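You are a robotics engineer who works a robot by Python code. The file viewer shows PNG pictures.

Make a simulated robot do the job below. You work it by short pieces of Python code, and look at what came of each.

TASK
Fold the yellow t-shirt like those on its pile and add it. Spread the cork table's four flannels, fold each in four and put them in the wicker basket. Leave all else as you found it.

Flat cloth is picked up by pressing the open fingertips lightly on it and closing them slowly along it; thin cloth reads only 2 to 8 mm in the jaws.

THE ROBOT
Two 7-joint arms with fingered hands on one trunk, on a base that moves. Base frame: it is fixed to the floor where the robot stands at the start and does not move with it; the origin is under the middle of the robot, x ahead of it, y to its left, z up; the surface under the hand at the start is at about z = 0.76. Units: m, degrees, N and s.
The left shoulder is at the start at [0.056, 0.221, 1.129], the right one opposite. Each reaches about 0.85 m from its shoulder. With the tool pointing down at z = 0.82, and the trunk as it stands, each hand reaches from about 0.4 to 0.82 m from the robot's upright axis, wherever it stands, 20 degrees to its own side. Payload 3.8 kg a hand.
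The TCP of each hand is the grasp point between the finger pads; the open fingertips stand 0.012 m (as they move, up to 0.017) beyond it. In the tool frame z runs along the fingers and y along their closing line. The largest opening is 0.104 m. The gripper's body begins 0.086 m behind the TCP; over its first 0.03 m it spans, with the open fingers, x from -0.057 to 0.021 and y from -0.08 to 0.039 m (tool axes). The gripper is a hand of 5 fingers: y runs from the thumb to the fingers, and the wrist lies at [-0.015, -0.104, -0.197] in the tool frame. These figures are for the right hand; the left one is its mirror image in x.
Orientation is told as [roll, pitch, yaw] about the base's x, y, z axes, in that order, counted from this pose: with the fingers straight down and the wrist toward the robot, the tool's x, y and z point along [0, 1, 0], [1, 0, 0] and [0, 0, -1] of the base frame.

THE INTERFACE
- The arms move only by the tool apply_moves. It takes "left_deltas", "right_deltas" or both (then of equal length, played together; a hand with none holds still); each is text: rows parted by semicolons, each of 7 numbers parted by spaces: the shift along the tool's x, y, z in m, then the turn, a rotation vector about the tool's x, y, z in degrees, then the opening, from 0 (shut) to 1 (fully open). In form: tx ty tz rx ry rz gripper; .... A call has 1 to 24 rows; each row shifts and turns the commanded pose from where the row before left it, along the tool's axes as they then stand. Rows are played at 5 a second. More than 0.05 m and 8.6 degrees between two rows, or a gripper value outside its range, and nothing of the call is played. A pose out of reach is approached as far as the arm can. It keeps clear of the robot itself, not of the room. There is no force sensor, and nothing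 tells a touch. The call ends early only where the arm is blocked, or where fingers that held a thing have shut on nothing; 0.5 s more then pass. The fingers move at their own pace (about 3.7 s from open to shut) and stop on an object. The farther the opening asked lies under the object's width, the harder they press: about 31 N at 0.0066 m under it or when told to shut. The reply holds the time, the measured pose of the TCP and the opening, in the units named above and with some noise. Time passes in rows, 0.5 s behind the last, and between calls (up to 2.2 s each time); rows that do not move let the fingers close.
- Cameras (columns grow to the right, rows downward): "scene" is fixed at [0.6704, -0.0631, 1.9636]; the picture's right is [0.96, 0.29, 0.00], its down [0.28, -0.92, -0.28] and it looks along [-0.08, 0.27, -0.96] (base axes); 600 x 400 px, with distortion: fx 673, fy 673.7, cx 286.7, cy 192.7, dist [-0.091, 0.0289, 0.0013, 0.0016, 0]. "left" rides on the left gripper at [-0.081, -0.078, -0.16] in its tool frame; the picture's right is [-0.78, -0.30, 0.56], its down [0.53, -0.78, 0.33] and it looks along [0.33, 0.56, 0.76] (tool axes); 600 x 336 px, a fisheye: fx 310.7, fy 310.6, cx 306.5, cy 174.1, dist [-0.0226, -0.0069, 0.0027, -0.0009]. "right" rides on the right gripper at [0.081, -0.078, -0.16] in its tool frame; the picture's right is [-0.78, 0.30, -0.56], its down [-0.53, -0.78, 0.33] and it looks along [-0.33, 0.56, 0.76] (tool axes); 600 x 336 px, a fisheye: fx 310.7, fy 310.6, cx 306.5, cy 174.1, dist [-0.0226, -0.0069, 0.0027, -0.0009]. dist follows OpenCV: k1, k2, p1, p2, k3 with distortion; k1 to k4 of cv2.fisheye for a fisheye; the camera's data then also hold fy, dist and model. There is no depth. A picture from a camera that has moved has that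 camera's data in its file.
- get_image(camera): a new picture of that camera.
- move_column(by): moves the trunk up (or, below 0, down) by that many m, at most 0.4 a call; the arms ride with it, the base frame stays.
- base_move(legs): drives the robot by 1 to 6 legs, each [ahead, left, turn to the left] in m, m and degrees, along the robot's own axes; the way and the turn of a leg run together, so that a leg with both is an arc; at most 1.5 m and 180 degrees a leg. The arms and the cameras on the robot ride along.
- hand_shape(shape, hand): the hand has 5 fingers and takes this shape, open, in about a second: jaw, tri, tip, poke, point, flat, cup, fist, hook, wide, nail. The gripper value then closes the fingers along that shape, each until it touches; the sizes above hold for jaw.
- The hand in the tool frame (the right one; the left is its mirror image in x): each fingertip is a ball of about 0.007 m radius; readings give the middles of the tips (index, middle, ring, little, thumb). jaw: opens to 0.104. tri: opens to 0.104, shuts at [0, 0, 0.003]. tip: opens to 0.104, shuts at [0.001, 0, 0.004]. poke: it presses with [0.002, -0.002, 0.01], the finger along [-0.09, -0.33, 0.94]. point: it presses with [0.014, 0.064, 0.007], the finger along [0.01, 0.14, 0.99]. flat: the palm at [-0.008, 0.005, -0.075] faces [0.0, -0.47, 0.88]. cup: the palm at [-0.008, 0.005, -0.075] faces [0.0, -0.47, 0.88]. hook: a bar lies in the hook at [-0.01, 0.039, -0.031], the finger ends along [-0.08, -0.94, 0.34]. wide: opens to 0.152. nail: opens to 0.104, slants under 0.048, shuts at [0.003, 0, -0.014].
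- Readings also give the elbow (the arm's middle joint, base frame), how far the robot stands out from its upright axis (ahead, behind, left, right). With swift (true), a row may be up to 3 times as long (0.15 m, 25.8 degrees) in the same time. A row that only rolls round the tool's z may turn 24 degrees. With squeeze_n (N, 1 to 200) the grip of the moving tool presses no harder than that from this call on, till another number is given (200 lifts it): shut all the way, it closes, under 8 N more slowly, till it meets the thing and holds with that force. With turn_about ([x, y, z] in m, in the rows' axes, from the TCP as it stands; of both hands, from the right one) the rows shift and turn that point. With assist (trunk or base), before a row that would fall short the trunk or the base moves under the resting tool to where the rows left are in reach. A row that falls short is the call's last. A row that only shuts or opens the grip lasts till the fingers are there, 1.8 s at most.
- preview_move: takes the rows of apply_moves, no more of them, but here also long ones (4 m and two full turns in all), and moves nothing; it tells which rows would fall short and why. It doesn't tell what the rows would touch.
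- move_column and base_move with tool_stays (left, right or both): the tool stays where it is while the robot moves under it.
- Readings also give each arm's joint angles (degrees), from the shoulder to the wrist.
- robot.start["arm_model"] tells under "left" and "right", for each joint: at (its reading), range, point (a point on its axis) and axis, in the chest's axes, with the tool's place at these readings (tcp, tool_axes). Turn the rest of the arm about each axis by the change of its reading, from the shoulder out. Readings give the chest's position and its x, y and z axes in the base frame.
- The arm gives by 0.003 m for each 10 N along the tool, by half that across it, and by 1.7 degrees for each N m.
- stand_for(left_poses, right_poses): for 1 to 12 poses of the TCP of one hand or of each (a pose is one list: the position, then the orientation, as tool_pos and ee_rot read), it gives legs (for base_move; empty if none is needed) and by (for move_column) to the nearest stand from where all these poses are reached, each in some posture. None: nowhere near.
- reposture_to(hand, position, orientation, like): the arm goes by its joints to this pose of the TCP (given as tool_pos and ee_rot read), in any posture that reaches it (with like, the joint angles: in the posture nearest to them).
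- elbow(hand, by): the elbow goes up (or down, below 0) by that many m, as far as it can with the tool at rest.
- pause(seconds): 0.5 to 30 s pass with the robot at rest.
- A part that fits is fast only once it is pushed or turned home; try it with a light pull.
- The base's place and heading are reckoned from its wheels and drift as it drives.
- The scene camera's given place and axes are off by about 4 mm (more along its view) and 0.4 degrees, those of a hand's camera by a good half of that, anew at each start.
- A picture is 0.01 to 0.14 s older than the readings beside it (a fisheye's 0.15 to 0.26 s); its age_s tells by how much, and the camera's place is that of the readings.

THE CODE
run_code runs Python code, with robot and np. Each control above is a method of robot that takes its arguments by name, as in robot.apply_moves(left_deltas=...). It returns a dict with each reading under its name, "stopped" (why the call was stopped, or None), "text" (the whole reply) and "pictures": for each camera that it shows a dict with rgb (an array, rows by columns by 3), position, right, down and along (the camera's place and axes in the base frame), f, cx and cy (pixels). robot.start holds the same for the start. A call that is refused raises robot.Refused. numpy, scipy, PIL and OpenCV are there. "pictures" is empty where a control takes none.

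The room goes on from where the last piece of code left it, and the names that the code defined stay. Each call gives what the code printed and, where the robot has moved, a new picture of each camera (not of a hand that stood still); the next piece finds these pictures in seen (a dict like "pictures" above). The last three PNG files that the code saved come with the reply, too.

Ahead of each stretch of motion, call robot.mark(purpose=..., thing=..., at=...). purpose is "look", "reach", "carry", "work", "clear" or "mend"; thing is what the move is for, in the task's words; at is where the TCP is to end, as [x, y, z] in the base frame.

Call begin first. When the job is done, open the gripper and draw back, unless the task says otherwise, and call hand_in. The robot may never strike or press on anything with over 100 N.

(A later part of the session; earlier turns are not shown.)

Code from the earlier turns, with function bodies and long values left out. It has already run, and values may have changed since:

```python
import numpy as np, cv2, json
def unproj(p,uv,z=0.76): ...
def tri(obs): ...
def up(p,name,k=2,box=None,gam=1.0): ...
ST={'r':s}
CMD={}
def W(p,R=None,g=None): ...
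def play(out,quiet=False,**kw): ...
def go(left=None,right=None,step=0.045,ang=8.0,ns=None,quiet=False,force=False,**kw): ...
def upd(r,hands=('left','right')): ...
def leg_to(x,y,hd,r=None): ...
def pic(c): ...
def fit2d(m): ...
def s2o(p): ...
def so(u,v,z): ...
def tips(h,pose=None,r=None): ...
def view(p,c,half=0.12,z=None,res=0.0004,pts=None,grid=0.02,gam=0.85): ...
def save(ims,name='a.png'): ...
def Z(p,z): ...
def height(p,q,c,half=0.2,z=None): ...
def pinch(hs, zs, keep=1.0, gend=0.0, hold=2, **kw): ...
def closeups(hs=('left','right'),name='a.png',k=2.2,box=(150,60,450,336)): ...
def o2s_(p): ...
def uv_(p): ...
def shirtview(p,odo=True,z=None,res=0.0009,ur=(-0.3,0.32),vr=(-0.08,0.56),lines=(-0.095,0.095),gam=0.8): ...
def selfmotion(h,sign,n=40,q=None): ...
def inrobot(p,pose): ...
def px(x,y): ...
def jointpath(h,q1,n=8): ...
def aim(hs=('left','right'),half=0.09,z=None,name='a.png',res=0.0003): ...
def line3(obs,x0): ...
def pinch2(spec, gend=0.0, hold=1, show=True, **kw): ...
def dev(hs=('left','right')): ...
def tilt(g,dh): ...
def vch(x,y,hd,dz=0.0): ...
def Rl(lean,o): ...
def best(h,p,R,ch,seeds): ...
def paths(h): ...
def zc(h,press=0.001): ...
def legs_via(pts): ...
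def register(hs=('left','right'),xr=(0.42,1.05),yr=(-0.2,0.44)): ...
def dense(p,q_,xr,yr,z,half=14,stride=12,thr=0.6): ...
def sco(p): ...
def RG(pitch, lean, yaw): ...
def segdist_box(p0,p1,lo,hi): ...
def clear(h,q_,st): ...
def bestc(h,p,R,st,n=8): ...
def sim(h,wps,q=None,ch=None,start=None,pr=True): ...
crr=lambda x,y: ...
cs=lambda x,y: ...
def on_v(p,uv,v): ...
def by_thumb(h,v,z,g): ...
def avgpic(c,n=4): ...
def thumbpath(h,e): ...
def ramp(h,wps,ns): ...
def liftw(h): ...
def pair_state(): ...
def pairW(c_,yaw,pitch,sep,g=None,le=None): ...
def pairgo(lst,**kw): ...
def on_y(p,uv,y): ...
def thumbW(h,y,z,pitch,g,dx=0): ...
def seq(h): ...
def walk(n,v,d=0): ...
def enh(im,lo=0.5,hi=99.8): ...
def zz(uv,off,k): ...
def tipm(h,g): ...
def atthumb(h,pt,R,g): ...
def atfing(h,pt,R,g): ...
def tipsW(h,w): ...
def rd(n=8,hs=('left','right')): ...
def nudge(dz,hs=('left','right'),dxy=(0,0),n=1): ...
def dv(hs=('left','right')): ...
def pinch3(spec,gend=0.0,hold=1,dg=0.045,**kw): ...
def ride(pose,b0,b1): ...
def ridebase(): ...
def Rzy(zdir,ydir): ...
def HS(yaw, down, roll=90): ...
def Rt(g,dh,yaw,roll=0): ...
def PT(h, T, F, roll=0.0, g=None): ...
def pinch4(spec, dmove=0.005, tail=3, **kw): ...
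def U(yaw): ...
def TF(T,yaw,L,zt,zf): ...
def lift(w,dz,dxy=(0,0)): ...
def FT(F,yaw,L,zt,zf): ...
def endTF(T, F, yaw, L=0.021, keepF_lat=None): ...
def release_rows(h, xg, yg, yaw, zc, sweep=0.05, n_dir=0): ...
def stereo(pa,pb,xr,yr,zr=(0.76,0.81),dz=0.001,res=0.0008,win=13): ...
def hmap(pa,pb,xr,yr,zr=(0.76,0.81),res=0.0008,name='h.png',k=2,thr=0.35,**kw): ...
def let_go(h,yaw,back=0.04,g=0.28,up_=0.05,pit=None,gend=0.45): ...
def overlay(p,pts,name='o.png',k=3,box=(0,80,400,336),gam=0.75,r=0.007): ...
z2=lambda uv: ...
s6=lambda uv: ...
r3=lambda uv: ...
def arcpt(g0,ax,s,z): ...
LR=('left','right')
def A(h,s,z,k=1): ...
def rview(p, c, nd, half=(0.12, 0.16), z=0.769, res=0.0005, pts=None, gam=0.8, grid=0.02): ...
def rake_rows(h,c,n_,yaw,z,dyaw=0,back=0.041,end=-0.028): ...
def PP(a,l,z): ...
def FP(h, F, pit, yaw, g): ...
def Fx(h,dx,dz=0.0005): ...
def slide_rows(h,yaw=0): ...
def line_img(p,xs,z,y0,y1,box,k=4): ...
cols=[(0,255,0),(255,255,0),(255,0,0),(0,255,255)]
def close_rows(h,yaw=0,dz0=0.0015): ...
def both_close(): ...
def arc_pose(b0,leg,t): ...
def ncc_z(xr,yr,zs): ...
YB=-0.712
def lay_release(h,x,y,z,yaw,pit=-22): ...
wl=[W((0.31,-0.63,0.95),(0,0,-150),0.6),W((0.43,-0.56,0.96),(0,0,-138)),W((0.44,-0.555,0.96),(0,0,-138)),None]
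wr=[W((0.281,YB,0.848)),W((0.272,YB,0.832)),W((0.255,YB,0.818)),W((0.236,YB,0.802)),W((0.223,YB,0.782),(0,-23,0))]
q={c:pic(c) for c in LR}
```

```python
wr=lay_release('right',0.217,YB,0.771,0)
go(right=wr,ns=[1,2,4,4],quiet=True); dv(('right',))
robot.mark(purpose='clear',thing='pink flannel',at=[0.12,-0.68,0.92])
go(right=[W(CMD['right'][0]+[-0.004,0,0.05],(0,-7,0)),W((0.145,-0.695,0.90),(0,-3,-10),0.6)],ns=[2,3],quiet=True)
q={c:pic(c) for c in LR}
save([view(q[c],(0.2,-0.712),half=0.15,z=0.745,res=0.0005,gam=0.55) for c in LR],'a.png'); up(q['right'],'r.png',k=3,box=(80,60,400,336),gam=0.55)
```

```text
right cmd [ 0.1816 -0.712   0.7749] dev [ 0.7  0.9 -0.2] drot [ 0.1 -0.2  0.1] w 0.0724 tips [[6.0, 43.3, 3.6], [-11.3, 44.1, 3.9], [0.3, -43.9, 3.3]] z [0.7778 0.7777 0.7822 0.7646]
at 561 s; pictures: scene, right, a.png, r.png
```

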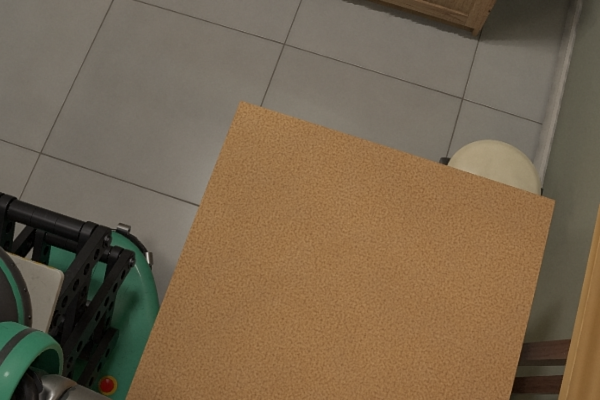

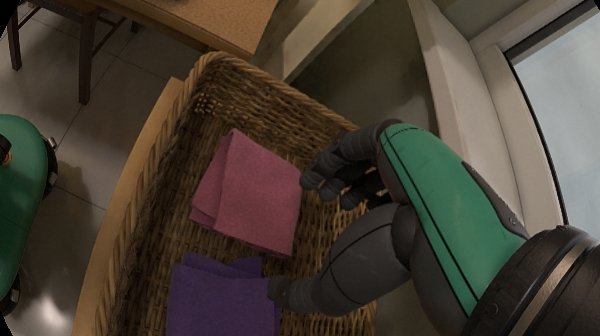

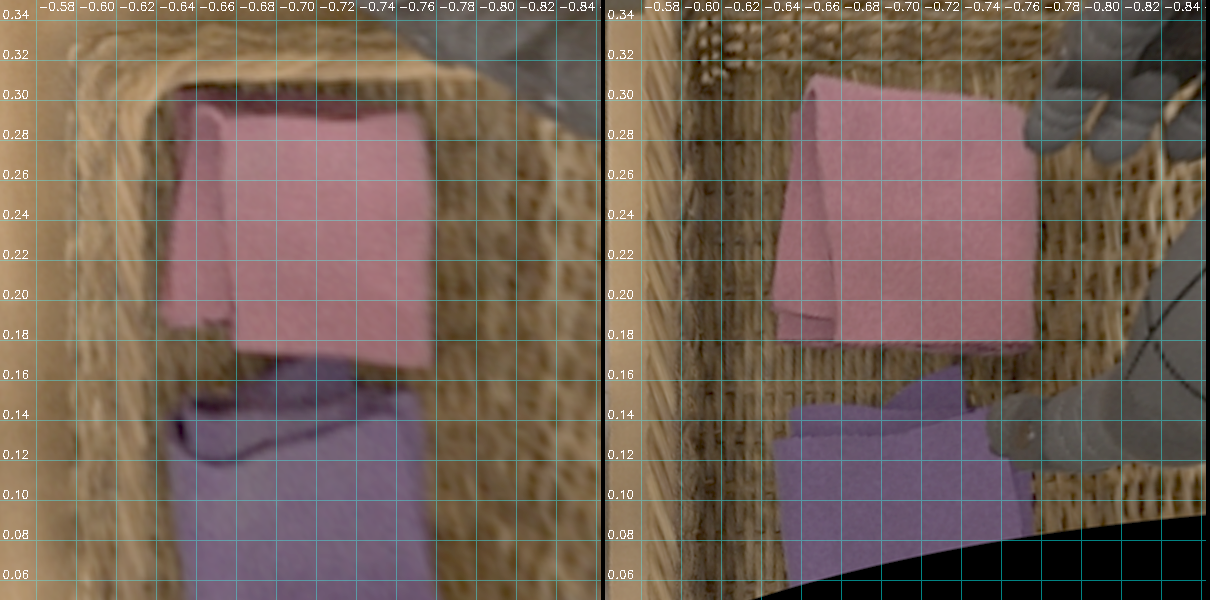

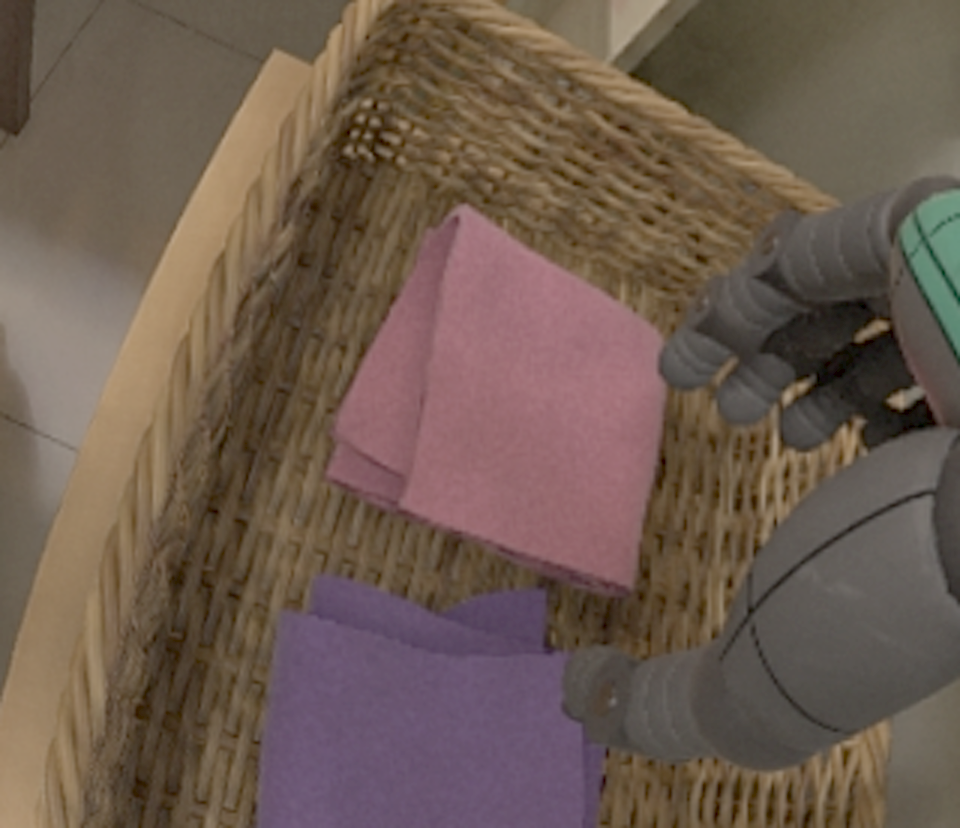

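```python
for b,dz in[((-0.14,-0.17,0),-0.08),((-0.13,-0.17,0),0.0),((-0.13,-0.15,-8),0.0),((-0.12,-0.15,-12),0.06)]:
    ch=vch(*b,dz); print(b,dz)
    for h,y0,y,x0,xe,yaw in(('left',-0.245,-0.19,0.535,0.424,-20),('right',-0.44,-0.43,0.49,0.418,-6)):
        wps=[FP(h,(x0,y0,0.786),2,yaw,0.6),FP(h,(xe+0.03,y,0.786),-6,yaw,0.6),FP(h,(xe+0.006,y,0.786),-50,yaw,0.6),FP(h,(xe+0.002,y,0.786),-52,yaw,0.1),W((0.45,y,0.90),(0,-30,yaw),0),W((0.43,y,0.96),(0,-24,yaw),0)]
        sim(h,wps,ch=ch,start=FP(h,(x0,y0,0.86),0,yaw,0.6),q=[105,50,-88,105,60,-65,50])
```

```text
(-0.14, -0.17, 0) -0.08
   left [ 0.499 -0.232  0.791] [101  14 -91  77  59 -63  50] err 0.000 marg 37 elbow [0.24 0.09 1.01] ymax 0.10
   left [ 0.417 -0.177  0.786] [100  34 -94 111  43 -64  68] err 0.000 marg 32 elbow [0.21 0.19 1.01] ymax 0.19
   left [ 0.404 -0.18   0.759] [  77   40 -103  118  -40  -66  106] err 0.000 marg 22 elbow [0.16 0.22 0.91] ymax 0.22
   left [ 0.416 -0.186  0.778] [  78   39 -102  117  -39  -66  106] err 0.000 marg 26 elbow [0.16 0.21 0.92] ymax 0.21
   left [ 0.45 -0.19  0.9 ] [102  38 -89 119  23 -64  78] err 0.000 marg 21 elbow [0.2  0.21 1.02] ymax 0.22
   left [ 0.43 -0.19  0.96] [111  37 -84 119  42 -70  70] err 0.000 marg 24 elbow [0.2  0.2  1.06] ymax 0.21
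   right [ 0.452 -0.436  0.791] [100  66 -91 109  57 -64  58] err 0.000 marg 33 elbow [ 0.1  -0.64  1.02] ymax -0.64
   right [ 0.409 -0.426  0.786] [ 98  74 -93 124  42 -63  70] err 0.000 marg 19 elbow [ 0.06 -0.66  1.02] ymax -0.66
   right [ 0.396 -0.427  0.759] [  75   74 -105  128  -44  -72  118] err 0.000 marg 10 elbow [ 0.04 -0.66  0.97] ymax -0.66
   right [ 0.409 -0.429  0.778] [  77   75 -104  128  -44  -71  118] err 0.000 marg 15 elbow [ 0.04 -0.67  0.98] ymax -0.67
   right [ 0.45 -0.43  0.9 ] [101  78 -88 131  23 -61  78] err 0.000 marg 9 elbow [ 0.04 -0.67  1.03] ymax -0.67
   right [ 0.43 -0.43  0.96] [109  78 -81 131  44 -69  67] err 0.000 marg 12 elbow [ 0.04 -0.67  1.05] ymax -0.67
(-0.13, -0.17, 0) 0.0
   left [ 0.499 -0.232  0.791] [ 88   9 -97  64  57 -51  49] err 0.000 marg 31 elbow [0.21 0.07 1.07] ymax 0.08
   left [ 0.417 -0.177  0.786] [  87   30 -102  100   33  -54   72] err 0.000 marg 39 elbow [0.19 0.17 1.06] ymax 0.17
   left [ 0.404 -0.18   0.759] [  61   33 -103   99  -52  -61  117] err 0.000 marg 37 elbow [0.13 0.19 0.96] ymax 0.20
   left [ 0.416 -0.186  0.778] [  62   33 -102   99  -52  -60  117] err 0.000 marg 45 elbow [0.13 0.18 0.97] ymax 0.18
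   left [ 0.45 -0.19  0.9 ] [ 85  36 -93 111   8 -56  82] err 0.000 marg 33 elbow [0.17 0.2  1.06] ymax 0.20
   left [ 0.43 -0.19  0.96] [ 94  36 -90 115  27 -63  74] err 0.000 marg 28 elbow [0.18 0.2  1.1 ] ymax 0.20
   right [ 0.452 -0.436  0.791] [ 88  59 -98  98  49 -53  62] err 0.000 marg 42 elbow [ 0.1  -0.63  1.09] ymax -0.63
   right [ 0.409 -0.426  0.786] [  84   66 -100  113   29  -53   78] err 0.000 marg 30 elbow [ 0.07 -0.65  1.09] ymax -0.65
   right [ 0.396 -0.427  0.759] [  59   62 -104  109  -51  -72  128] err 0.000 marg 26 elbow [ 0.05 -0.63  1.02] ymax -0.63
   right [ 0.409 -0.429  0.778] [  61   62 -103  109  -51  -72  127] err 0.000 marg 34 elbow [ 0.05 -0.64  1.02] ymax -0.64
   right [ 0.45 -0.43  0.9 ] [ 84  72 -93 122   6 -56  90] err 0.000 marg 21 elbow [ 0.04 -0.66  1.1 ] ymax -0.65
   right [ 0.43 -0.43  0.96] [ 93  75 -89 127  27 -61  76] err 0.000 marg 16 elbow [ 0.03 -0.67  1.12] ymax -0.66
(-0.13, -0.15, -8) 0.0
   left [ 0.499 -0.232  0.791] [ 88  19 -97  72  54 -54  56] err 0.000 marg 41 elbow [0.24 0.09 1.07] ymax 0.10
   left [ 0.417 -0.177  0.786] [  86   38 -102  105   31  -57   78] err 0.000 marg 38 elbow [0.22 0.18 1.07] ymax 0.18
   left [ 0.404 -0.18   0.759] [  63   38 -107  103  -49  -69  119] err 0.000 marg 33 elbow [0.17 0.19 0.98] ymax 0.20
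   left [ 0.416 -0.186  0.778] [  65   37 -106  103  -49  -69  118] err 0.000 marg 41 elbow [0.18 0.19 0.98] ymax 0.19
   left [ 0.45 -0.19  0.9 ] [ 86  43 -95 116   7 -61  87] err 0.000 marg 28 elbow [0.21 0.21 1.07] ymax 0.21
   left [ 0.43 -0.19  0.96] [ 95  44 -91 120  26 -67  79] err 0.000 marg 23 elbow [0.21 0.21 1.11] ymax 0.21
   right [ 0.452 -0.436  0.791] [ 88  48 -97  90  53 -51  56] err 0.000 marg 49 elbow [ 0.08 -0.6   1.08] ymax -0.60
   right [ 0.409 -0.426  0.786] [ 85  56 -99 106  33 -51  72] err 0.000 marg 38 elbow [ 0.04 -0.63  1.08] ymax -0.63
   right [ 0.396 -0.427  0.759] [ 57  56 -98 103 -53 -63 126] err 0.000 marg 32 elbow [ 0.   -0.62  1.  ] ymax -0.62
   right [ 0.409 -0.429  0.778] [ 59  56 -97 104 -53 -62 125] err 0.000 marg 40 elbow [ 0.   -0.62  1.  ] ymax -0.62
   right [ 0.45 -0.43  0.9 ] [ 83  62 -90 115   8 -52  84] err 0.000 marg 28 elbow [ 0.02 -0.64  1.08] ymax -0.63
   right [ 0.43 -0.43  0.96] [ 92  65 -88 120  29 -57  72] err 0.000 marg 24 elbow [ 0.01 -0.65  1.11] ymax -0.64
(-0.12, -0.15, -12) 0.06
   left [ 0.499 -0.232  0.791] [  78   18 -102   64   51  -45   59] err 0.000 marg 41 elbow [0.24 0.07 1.12] ymax 0.08
   left [ 0.417 -0.177  0.786] [  76   38 -106   98   23  -51   85] err 0.000 marg 41 elbow [0.22 0.16 1.11] ymax 0.16
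   left [ 0.404 -0.18   0.759] [  52   34 -108   88  -54  -70  128] err 0.000 marg 39 elbow [0.17 0.16 1.02] ymax 0.18
   left [ 0.416 -0.186  0.778] [  53   34 -107   88  -54  -70  128] err 0.000 marg 40 elbow [0.17 0.16 1.02] ymax 0.16
   left [ 0.45 -0.19  0.9 ] [ 74  44 -98 110  -4 -58  94] err 0.000 marg 34 elbow [0.2  0.19 1.11] ymax 0.19
   left [ 0.43 -0.19  0.96] [ 82  47 -95 117  15 -63  84] err 0.000 marg 26 elbow [0.21 0.2  1.15] ymax 0.20
   right [ 0.452 -0.436  0.791] [  79   34 -102   73   53  -41   54] err 0.000 marg 45 elbow [ 0.08 -0.56  1.12] ymax -0.56
   right [ 0.409 -0.426  0.786] [  75   43 -103   90   28  -42   75] err 0.000 marg 44 elbow [ 0.04 -0.59  1.12] ymax -0.59
   right [ 0.396 -0.427  0.759] [ 45  42 -93  83 -63 -57 134] err 0.000 marg 38 elbow [-0.02 -0.57  1.02] ymax -0.57
   right [ 0.409 -0.429  0.778] [ 46  42 -92  83 -63 -57 133] err 0.000 marg 38 elbow [-0.02 -0.58  1.02] ymax -0.58
   right [ 0.45 -0.43  0.9 ] [ 68  50 -88 102  -2 -46  88] err 0.000 marg 42 elbow [ 0.01 -0.61  1.11] ymax -0.60
   right [ 0.43 -0.43  0.96] [ 78  55 -88 110  19 -51  75] err 0.000 marg 34 elbow [-0.   -0.63  1.15] ymax -0.62
at 561 s; pictures: none, as the robot has not moved
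```

```python
b3=(-0.14,-0.14,-6); leg=leg_to(*b3); b0=ridebase()
for t in np.linspace(0,1,5):
    bb=arc_pose(b0,leg,t); print(np.round(bb,2),[ride(CMD[h],b0,bb)[0].round(2).tolist() for h in LR],[ride([np.array(ST['r'][h+'_elbow']),np.eye(3),0],b0,bb)[0].round(2).tolist() for h in LR])
robot.mark(purpose='reach',thing='teal and white flannels',at=[0.45,-0.435,0.79])
upd(robot.base_move(legs=[leg]))
YW={'left':-20,'right':-4}
go(left=[W((0.45,-0.06,0.91),(0,0,-36),0.6),FP('left',(0.52,-0.235,0.86),0,-20,0.6)],right=[W((0.45,-0.32,0.89),(0,0,32),0.6),FP('right',(0.47,-0.44,0.86),0,-4,0.6)],quiet=True); dv(); print(ST['r']['right_elbow'])
q={c:pic(c) for c in LR}
save([view(q[c],(0.50,-0.35),half=0.19,z=0.772,res=0.0005) for c in LR],'a.png')
```

```text
[  0.12  -0.09 -88.4 ] [[0.44, -0.56, 0.96], [0.14, -0.7, 0.9]] [[0.64, -0.21, 1.05], [-0.2, -0.45, 1.06]]
[ 6.00e-02 -6.00e-02 -6.78e+01] [[0.52, -0.39, 0.96], [0.29, -0.62, 0.9]] [[0.58, 0.01, 1.05], [-0.12, -0.52, 1.06]]
[-2.00e-02 -6.00e-02 -4.72e+01] [[0.53, -0.21, 0.96], [0.4, -0.51, 0.9]] [[0.45, 0.19, 1.05], [-0.02, -0.55, 1.06]]
[ -0.09  -0.09 -26.6 ] [[0.48, -0.03, 0.96], [0.46, -0.36, 0.9]] [[0.26, 0.31, 1.05], [0.08, -0.55, 1.06]]
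[-0.14 -0.14 -6.  ] [[0.37, 0.11, 0.96], [0.47, -0.2, 0.9]] [[0.05, 0.36, 1.05], [0.18, -0.51, 1.06]]
t 564.7 stopped: None | base [-0.1347, -0.14, -7.3] trunk [-0.132, 0.324]
  left [0.3778, 0.0989, 0.96] [0.1, -0.1, -56.8] w 0.0643 q [108.5, 86.5, -73.0, 113.5, 111.4, -73.3, -21.1]
  right [0.4704, -0.2133, 0.8996] [0.0, -2.9, 71.2] w 0.0622 q [109.4, 28.3, -87.1, 75.6, 114.2, -61.5, -35.8]
left cmd [ 0.4836 -0.2218  0.864 ] dev [-0.5 -0.4  0.4] drot [-0.1 -0.1  0.3] w 0.0643 tips [[-6.3, 37.8, 4.8], [11.1, 37.9, 4.7], [0.1, -39.4, 3.2]] z [0.8597 0.8597 0.8637 0.8611]
right cmd [ 0.4314 -0.4373  0.864 ] dev [-0.8 -0.1  0.5] drot [-0.2  0.3  0.2] w 0.0622 tips [[6.0, 38.0, 4.0], [-11.3, 37.3, 3.6], [-0.6, -38.6, 3.1]] z [0.8607 0.861  0.8639 0.8613]
[0.052, -0.6297, 1.079]
at 567 s; pictures: scene, right, left, a.png
```

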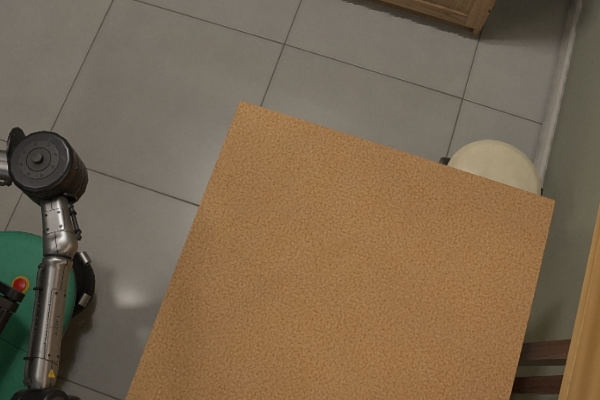

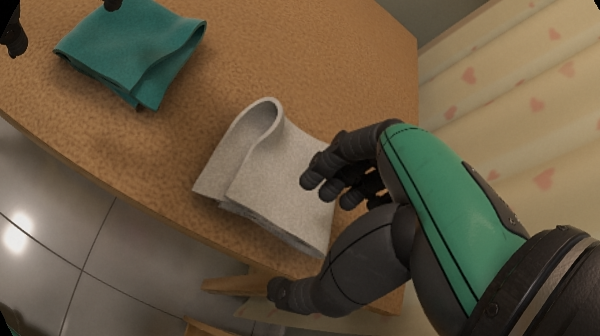

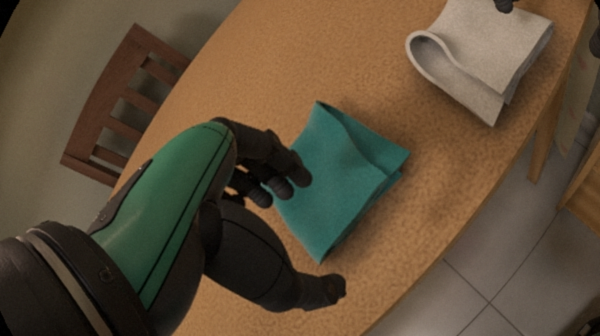

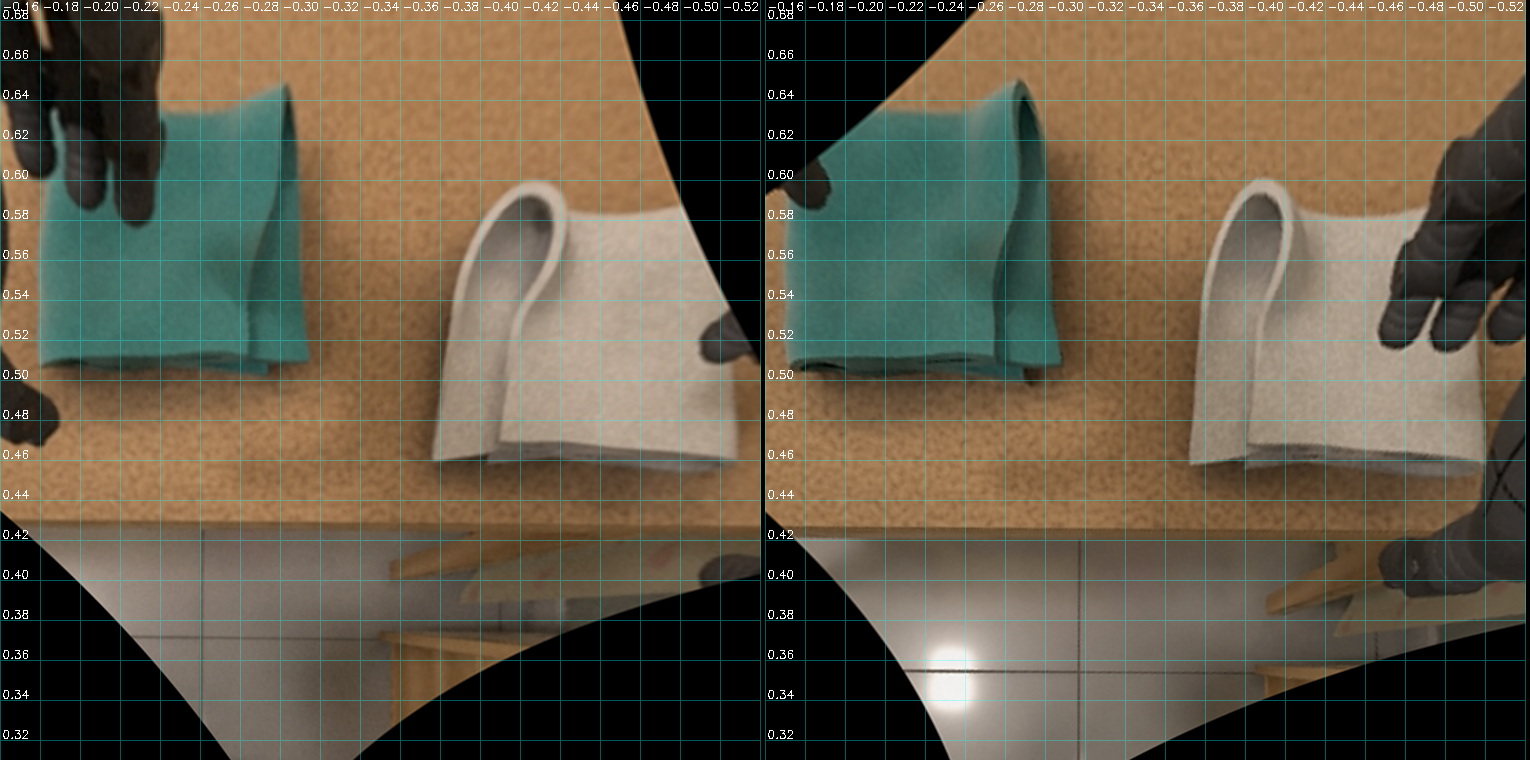

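```python
F0_={'left':np.array([0.549,-0.238,0.7825]),'right':np.array([0.503,-0.449,0.7845])}; XE={'left':0.430,'right':0.428}; YW={'left':-13,'right':-2}
w0={h:FP(h,F0_[h],2,YW[h],0.6) for h in LR}
go(**{h:[lift(w0[h],0.03),lift(w0[h],0.005),w0[h]] for h in LR},ns=[2,2,2],quiet=True); dv()
```

```text
left cmd [ 0.5115 -0.2293  0.7878] dev [-1.  -1.   1.8] drot [-0.4  0.1  0.2] w 0.0639 tips [[-6.3, 37.8, 4.8], [11.1, 37.9, 4.7], [0.1, -39.4, 3.2]] z [0.7837 0.7839 0.7879 0.7875]
right cmd [ 0.4645 -0.4477  0.7898] dev [-0.2 -0.9  1.5] drot [-0.5  0.   0.1] w 0.0622 tips [[6.0, 38.0, 4.0], [-11.3, 37.3, 3.6], [-0.6, -38.6, 3.1]] z [0.7863 0.7867 0.7897 0.7892]
at 569 s; pictures: scene, right, left
```

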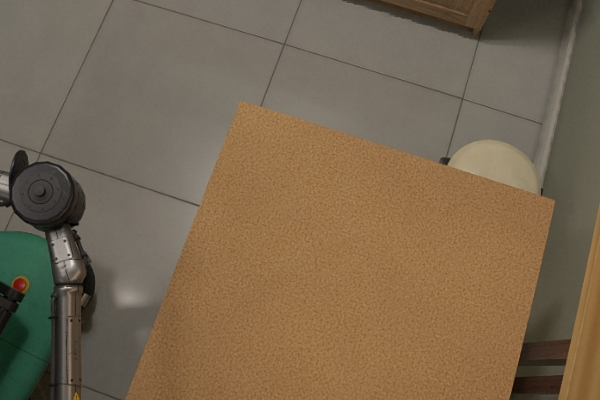

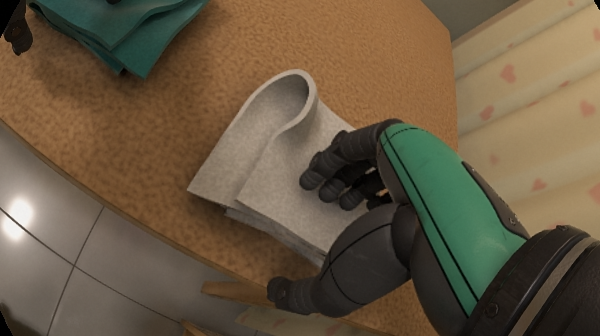

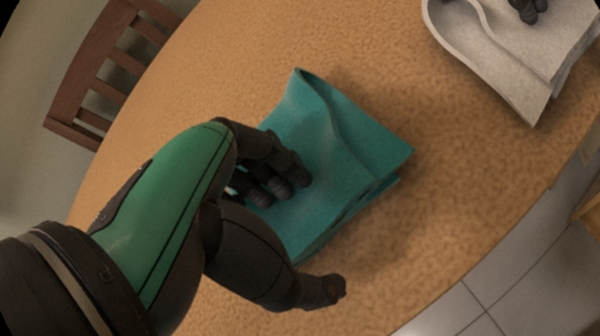

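```python
F0_['left'][2]-=0.0005; F0_['right'][2]-=0.001
rows={h:[FP(h,Fx(h,F0_[h][0]-XE[h]-0.004,0),2,YW[h],0.6),FP(h,Fx(h,0.04,0),0,YW[h],0.6),FP(h,Fx(h,0.011,0),-6,YW[h],0.6)] for h in LR}
go(**rows,ns=[1,4,3],quiet=True); dv()
q={c:pic(c) for c in LR}
save([view(q[c],(0.46,-0.35),half=0.19,z=0.772,res=0.0005) for c in LR],'a.png')
```

```text
left cmd [ 0.4031 -0.2292  0.7819] dev [ 0.9 -0.6  2.1] drot [-0.4  0.1 -0.1] w 0.0632 tips [[-6.3, 37.8, 4.8], [11.1, 37.9, 4.7], [0.1, -39.4, 3.2]] z [0.7834 0.7836 0.7877 0.7764]
right cmd [ 0.4001 -0.4476  0.7834] dev [ 0.6 -0.9  1.7] drot [-0.6 -0.   0.1] w 0.0626 tips [[6.0, 38.0, 4.0], [-11.3, 37.3, 3.6], [-0.6, -38.6, 3.1]] z [0.7855 0.7858 0.789  0.7776]
at 571 s; pictures: scene, right, left, a.png
```

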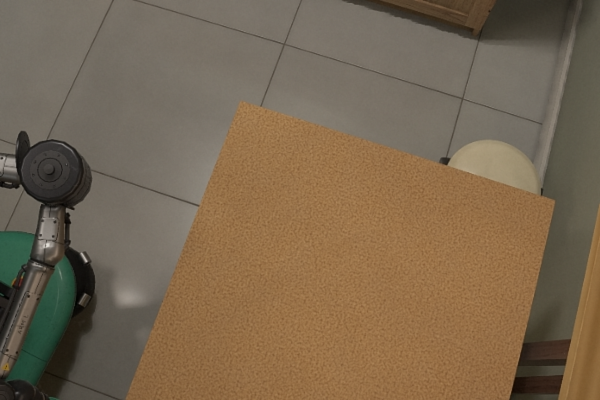

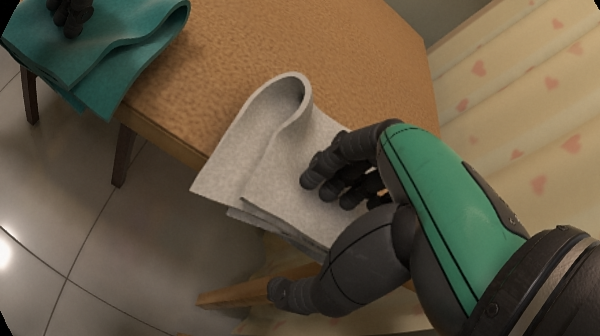

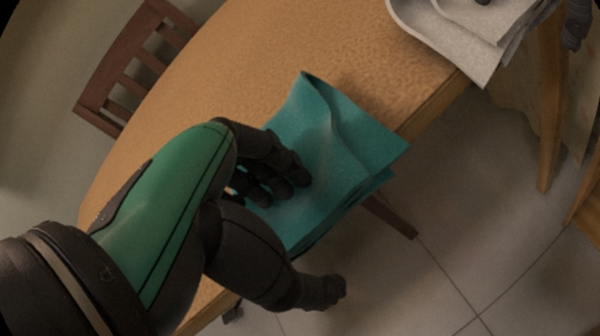

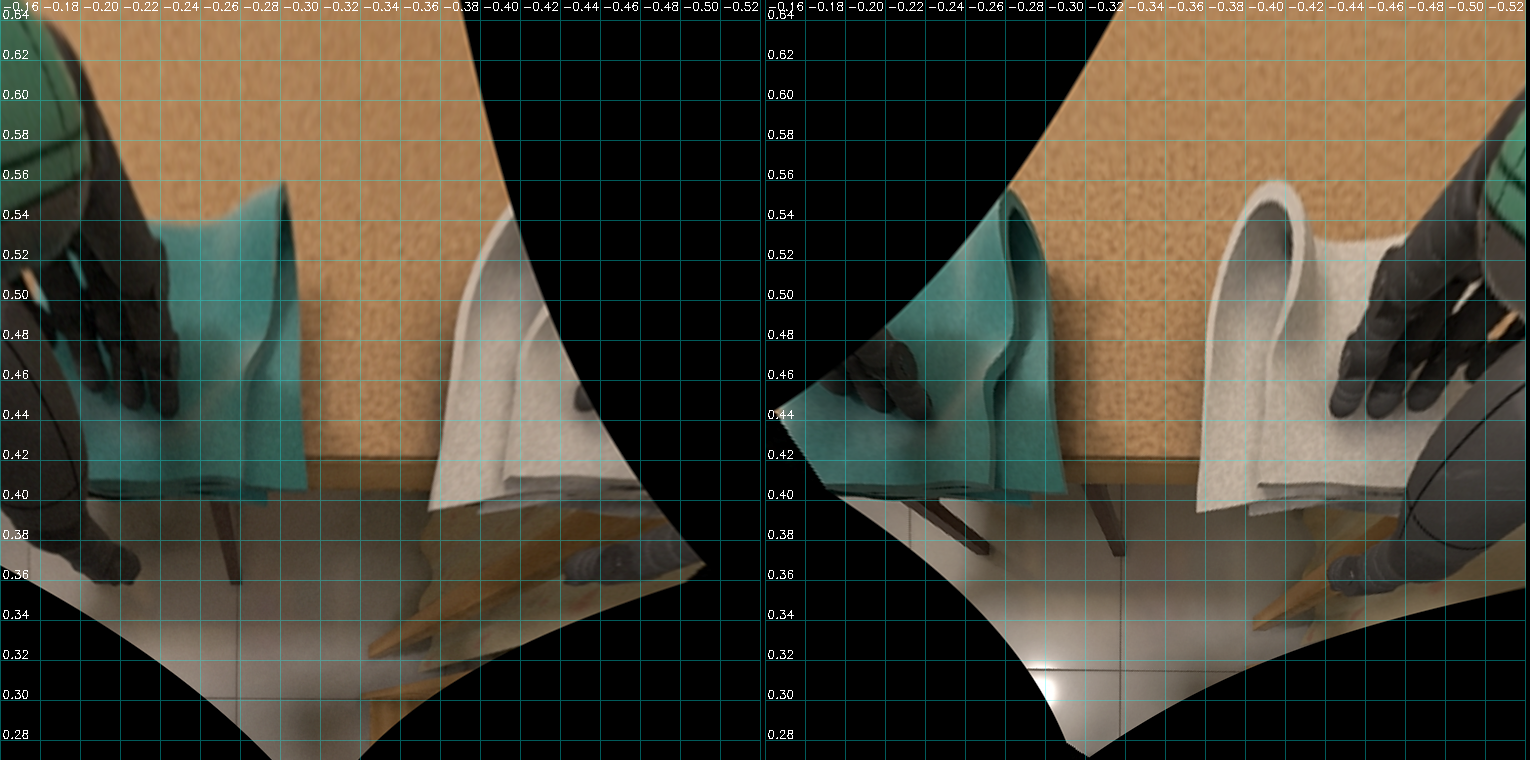

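```python
print(ST['r']['right_elbow'])
rows={h:[FP(h,Fx(h,0.011-0.007*k/6,0.0005),-6-44*k/6,YW[h],0.6) for k in range(1,7)] for h in LR}
sim('right',rows['right'][2::3])
go(**{h:rows[h][:4] for h in LR},quiet=True); print(ST['r']['right_elbow'],ST['r']['right_joint angles'])
if ST['r']['right_elbow'][2]>0.97:
    go(**{h:rows[h][4:] for h in LR},quiet=True); print(ST['r']['right_elbow'])
dv()
q={c:pic(c) for c in LR}
save([line_img(q['left'],[(0.43-d,c_) for d,c_ in zip((0,0.015,0.03),cols)],0.763,-0.36,-0.15,(220,100,440,300)),line_img(q['right'],[(0.428-d,c_) for d,c_ in zip((0,0.015,0.03),cols)],0.763,-0.33,-0.5,(170,90,390,290))],'a.png')
```

```text
[0.015, -0.648, 1.0451]
   right [ 0.399 -0.448  0.769] [  98   76 -110  126   -3  -44   94] err 0.000 marg 18 elbow [-0.02 -0.66  1.02] ymax -0.65
   right [ 0.404 -0.448  0.757] [  83   72 -111  120  -49  -57  126] err 0.000 marg 18 elbow [-0.01 -0.65  0.99] ymax -0.65
[-0.0211, -0.6551, 1.009] [91.7, 76.4, -108.7, 125.6, -20.7, -46.4, 106.3]
[-0.007, -0.649, 0.9899]
left cmd [ 0.4068 -0.2317  0.7554] dev [-1.1 -0.3  1.7] drot [-0.3  0.3 -0.1] w 0.0646 tips [[-6.3, 37.8, 4.8], [10.8, 39.3, 3.7], [0.1, -39.4, 3.2]] z [0.7831 0.785  0.7875 0.7247]
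right cmd [ 0.4041 -0.448   0.7569] dev [-0.7 -0.3  1.2] drot [-0.2  0.1  0.1] w 0.0629 tips [[4.3, 38.1, 4.3], [-11.3, 37.3, 3.6], [-0.6, -38.6, 3.1]] z [0.7846 0.7844 0.788  0.7265]
at 573 s; pictures: scene, right, left, a.png
```

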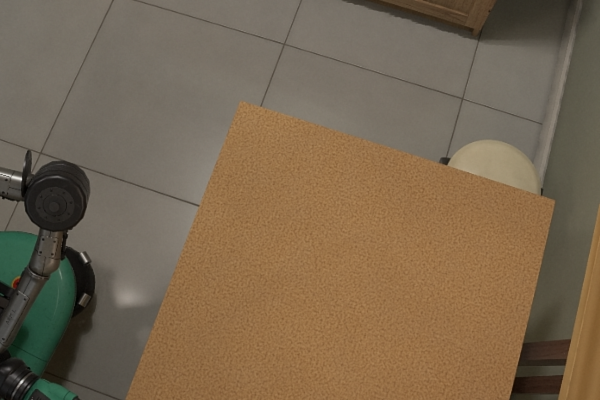

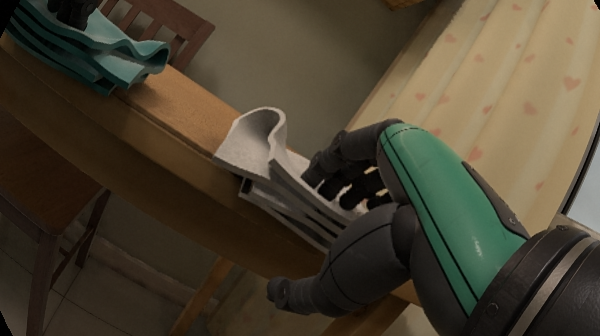

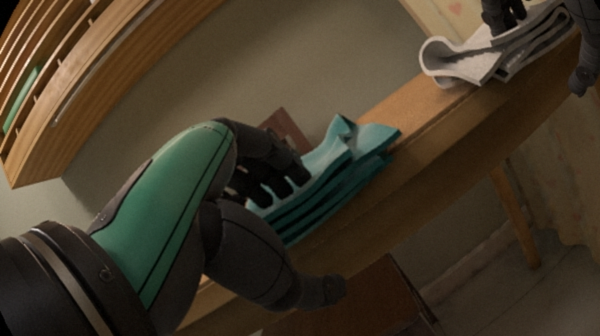

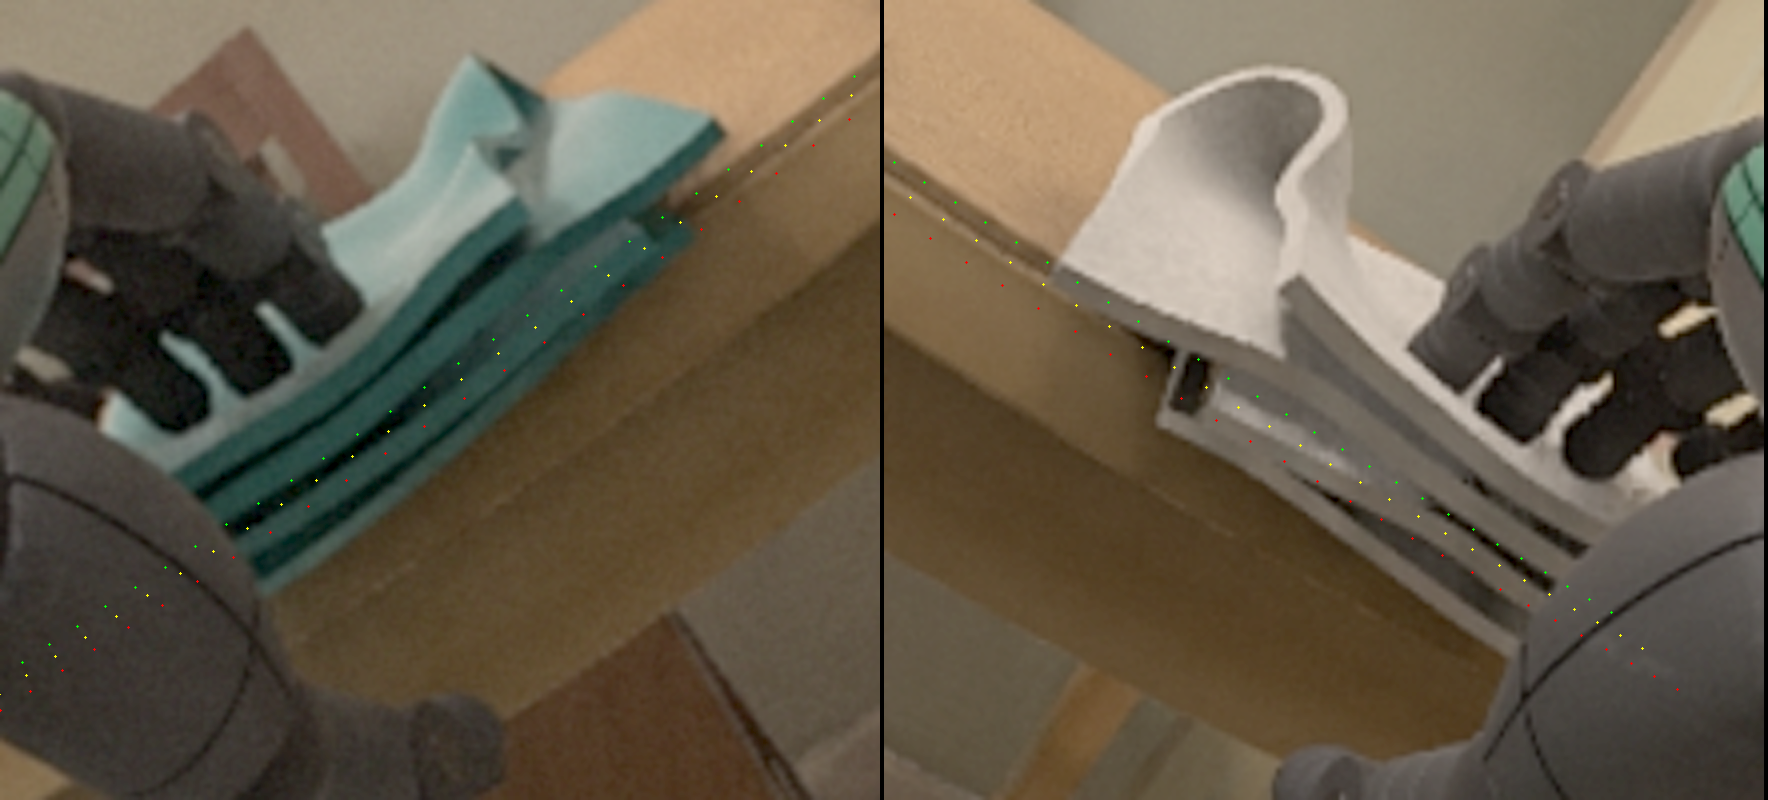

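```python
def close_rows2(h,yaw):
    n=9; out=[]; pits=[-53,-55,-56,-56,-56,-55,-54,-53,-52]
    for i in range(1,n+1):
        t=i/n; out.append(FP(h,Fx(h,0.004-0.001*t,0.002+0.0015*t),pits[i-1],yaw,0.6+(0.1-0.6)*t))
    l_=out[-1]; return out+[[l_[0],l_[1],g_] for g_ in(0.05,0,0,0)]
robot.mark(purpose='carry',thing='teal and white flannels',at=[0.11,-0.71,0.79])
play({h:close_rows2(h,YW[h]) for h in LR},quiet=True,squeeze_n=10); dv(); print(ST['r']['right_elbow'])
q=both_close()
```

```text
left cmd [ 0.4223 -0.2355  0.778 ] dev [-0.7 -0.3  1.1] drot [-0.1  0.2  0.2] w 0.0071 tips [[-5.9, 12.4, 5.2], [11.3, 11.9, 4.4], [0.1, -10.7, 2.1]] z [0.7857 0.7858 0.7855 0.7694]
right cmd [ 0.42   -0.4486  0.7795] dev [-0.9 -0.2  0.3] drot [ 0.   0.1 -0. ] w 0.0112 tips [[6.1, 11.9, 3.8], [-10.8, 12.0, 4.1], [0.0, -11.3, 1.7]] z [0.7868 0.7867 0.7859 0.7698]
[-0.0039, -0.6489, 0.992]
at 577 s; pictures: scene, right, left, a.png
```

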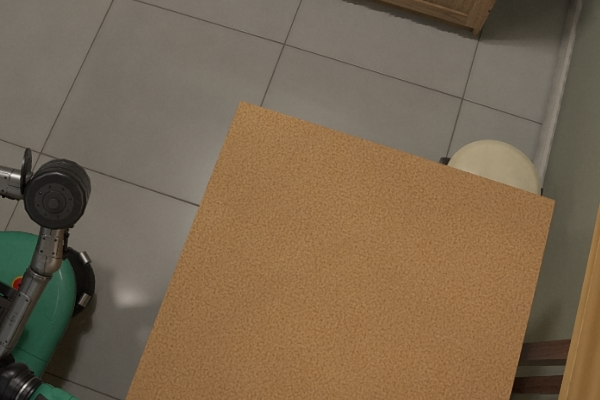

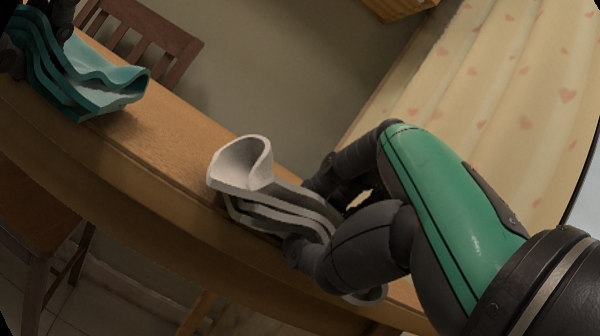

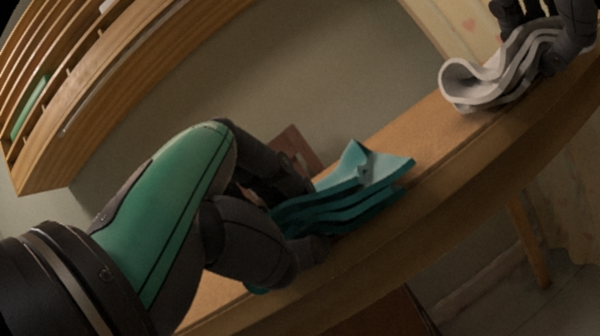

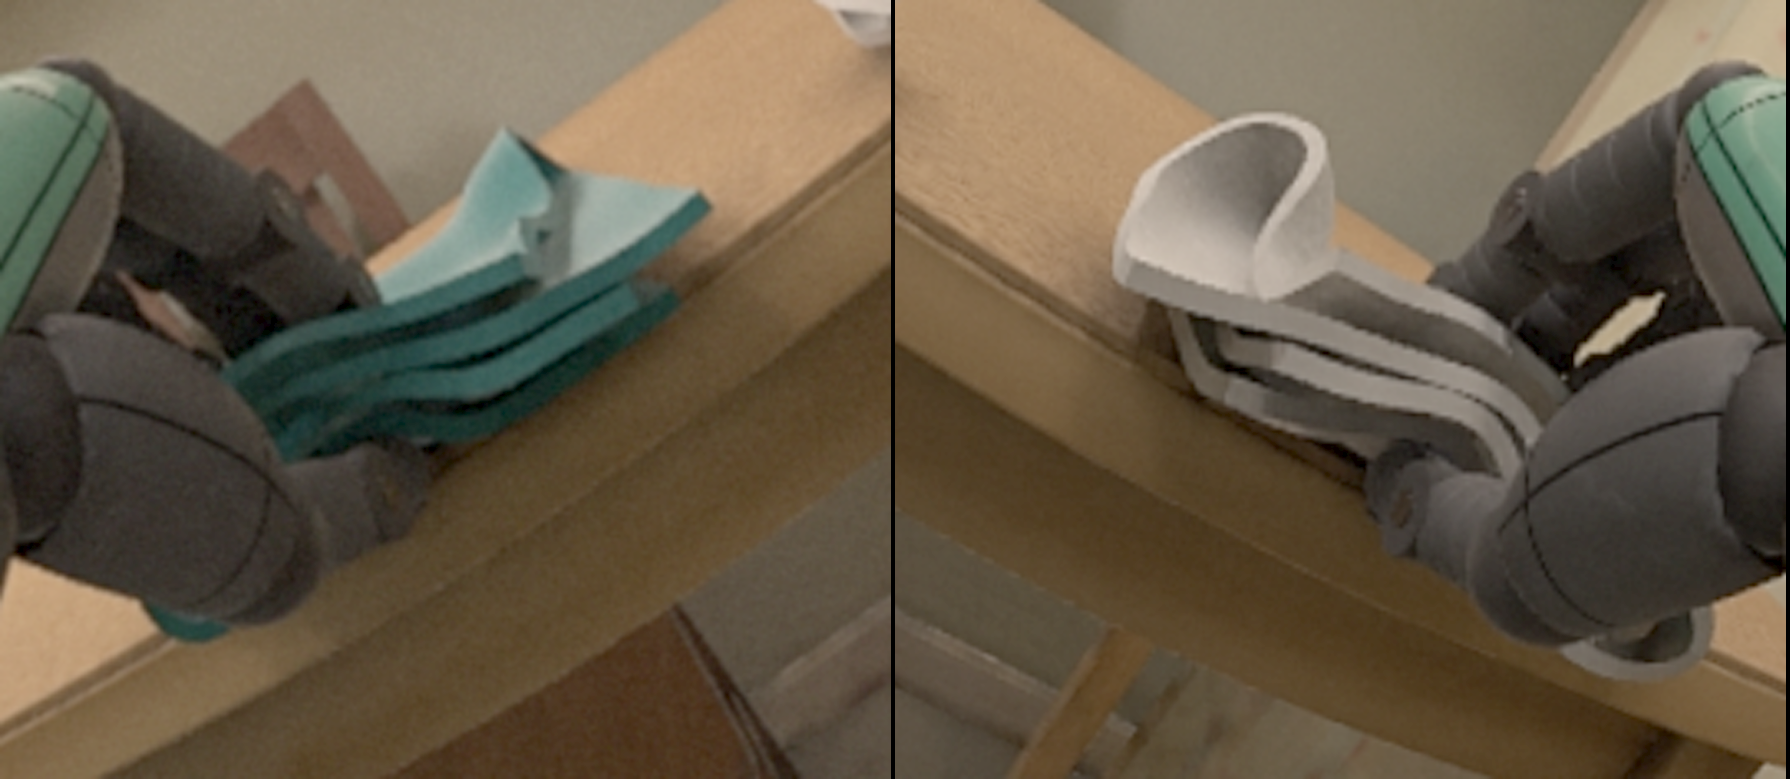

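```python
C0={h:CMD[h][0].copy() for h in LR}; b2=(0.13,-0.09,-90); b0=ridebase()
car={'left':ride(W((0.21,-0.665,0.965),(0,-24,-112),0),b2,b0),'right':ride(W((-0.135,-0.645,0.97),(0,-22,-76),0),b2,b0)}
rows={h:[W(C0[h]+[0.0,0,0.018],(0,-50,YW[h])),W(C0[h]+[0.008,0,0.05],(0,-44,YW[h])),W(C0[h]+[0.025,0,0.085],(0,-37,YW[h])),W(C0[h]+[0.028,0,0.125],(0,-30,YW[h])),car[h]] for h in LR}
for h in LR: sim(h,rows[h][3:])
go(**rows,ns=[2,2,2,2,4],quiet=True); dv()
q=both_close()
leg=leg_to(*b2)
for t in np.linspace(0,1,7):
    bb=arc_pose(b0,leg,t); print(np.round(bb,2).tolist(),[ride(CMD[h],b0,bb)[0].round(2).tolist() for h in LR],[ride([np.array(ST['r'][h+'_elbow']),np.eye(3),0],b0,bb)[0].round(2).tolist() for h in LR])
```

```text
left [ 0.45  -0.236  0.903] [108  29 -95 116  22 -80  91] err 0.000 marg 26 elbow [0.26 0.15 1.05] ymax 0.15
   left [ 0.446 -0.134  0.965] [117  57 -90 125  50 -55  61] err 0.000 marg 19 elbow [0.19 0.27 1.08] ymax 0.27
   right [ 0.448 -0.449  0.904] [ 115   74 -103  124   27  -46   74] err 0.000 marg 17 elbow [-0.   -0.65  1.05] ymax -0.65
   right [ 0.382 -0.473  0.97 ] [128  87 -99 127  68 -48  37] err 0.000 marg 16 elbow [-0.07 -0.66  1.05] ymax -0.66
left cmd [ 0.4458 -0.1336  0.965 ] dev [-2.1  0.1  0.1] drot [-0.2 -0.  -0.2] w 0.0065 tips [[-6.4, 12.2, 4.0], [11.1, 9.7, 3.9], [-1.7, -11.7, 3.2]] z [0.9665 0.9655 0.9662 0.9574]
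right cmd [ 0.3821 -0.4733  0.97  ] dev [-0.6  0.5  0.4] drot [-0.  -0.   0.3] w 0.0112 tips [[5.6, 11.5, 3.8], [-11.7, 10.7, 3.1], [1.3, -11.3, 2.2]] z [0.9712 0.9715 0.9727 0.9641]
[-0.13, -0.14, -7.3] [[0.45, -0.13, 0.96], [0.38, -0.47, 0.97]] [[0.19, 0.28, 1.07], [-0.07, -0.66, 1.05]]
[-0.1, -0.11, -21.08] [[0.47, -0.24, 0.96], [0.32, -0.55, 0.97]] [[0.31, 0.22, 1.07], [-0.16, -0.63, 1.05]]
[-0.06, -0.08, -34.87] [[0.46, -0.34, 0.96], [0.25, -0.61, 0.97]] [[0.42, 0.14, 1.07], [-0.24, -0.57, 1.05]]
[-0.01, -0.07, -48.65] [[0.43, -0.44, 0.96], [0.16, -0.66, 0.97]] [[0.5, 0.03, 1.07], [-0.31, -0.5, 1.05]]
[0.04, -0.06, -62.43] [[0.37, -0.53, 0.96], [0.06, -0.68, 0.97]] [[0.56, -0.09, 1.07], [-0.35, -0.41, 1.05]]
[0.09, -0.07, -76.22] [[0.3, -0.61, 0.96], [-0.04, -0.67, 0.97]] [[0.59, -0.22, 1.07], [-0.38, -0.32, 1.05]]
[0.13, -0.09, -90.0] [[0.21, -0.66, 0.96], [-0.13, -0.64, 0.97]] [[0.58, -0.36, 1.07], [-0.38, -0.22, 1.05]]
at 580 s; pictures: scene, right, left, a.png
```

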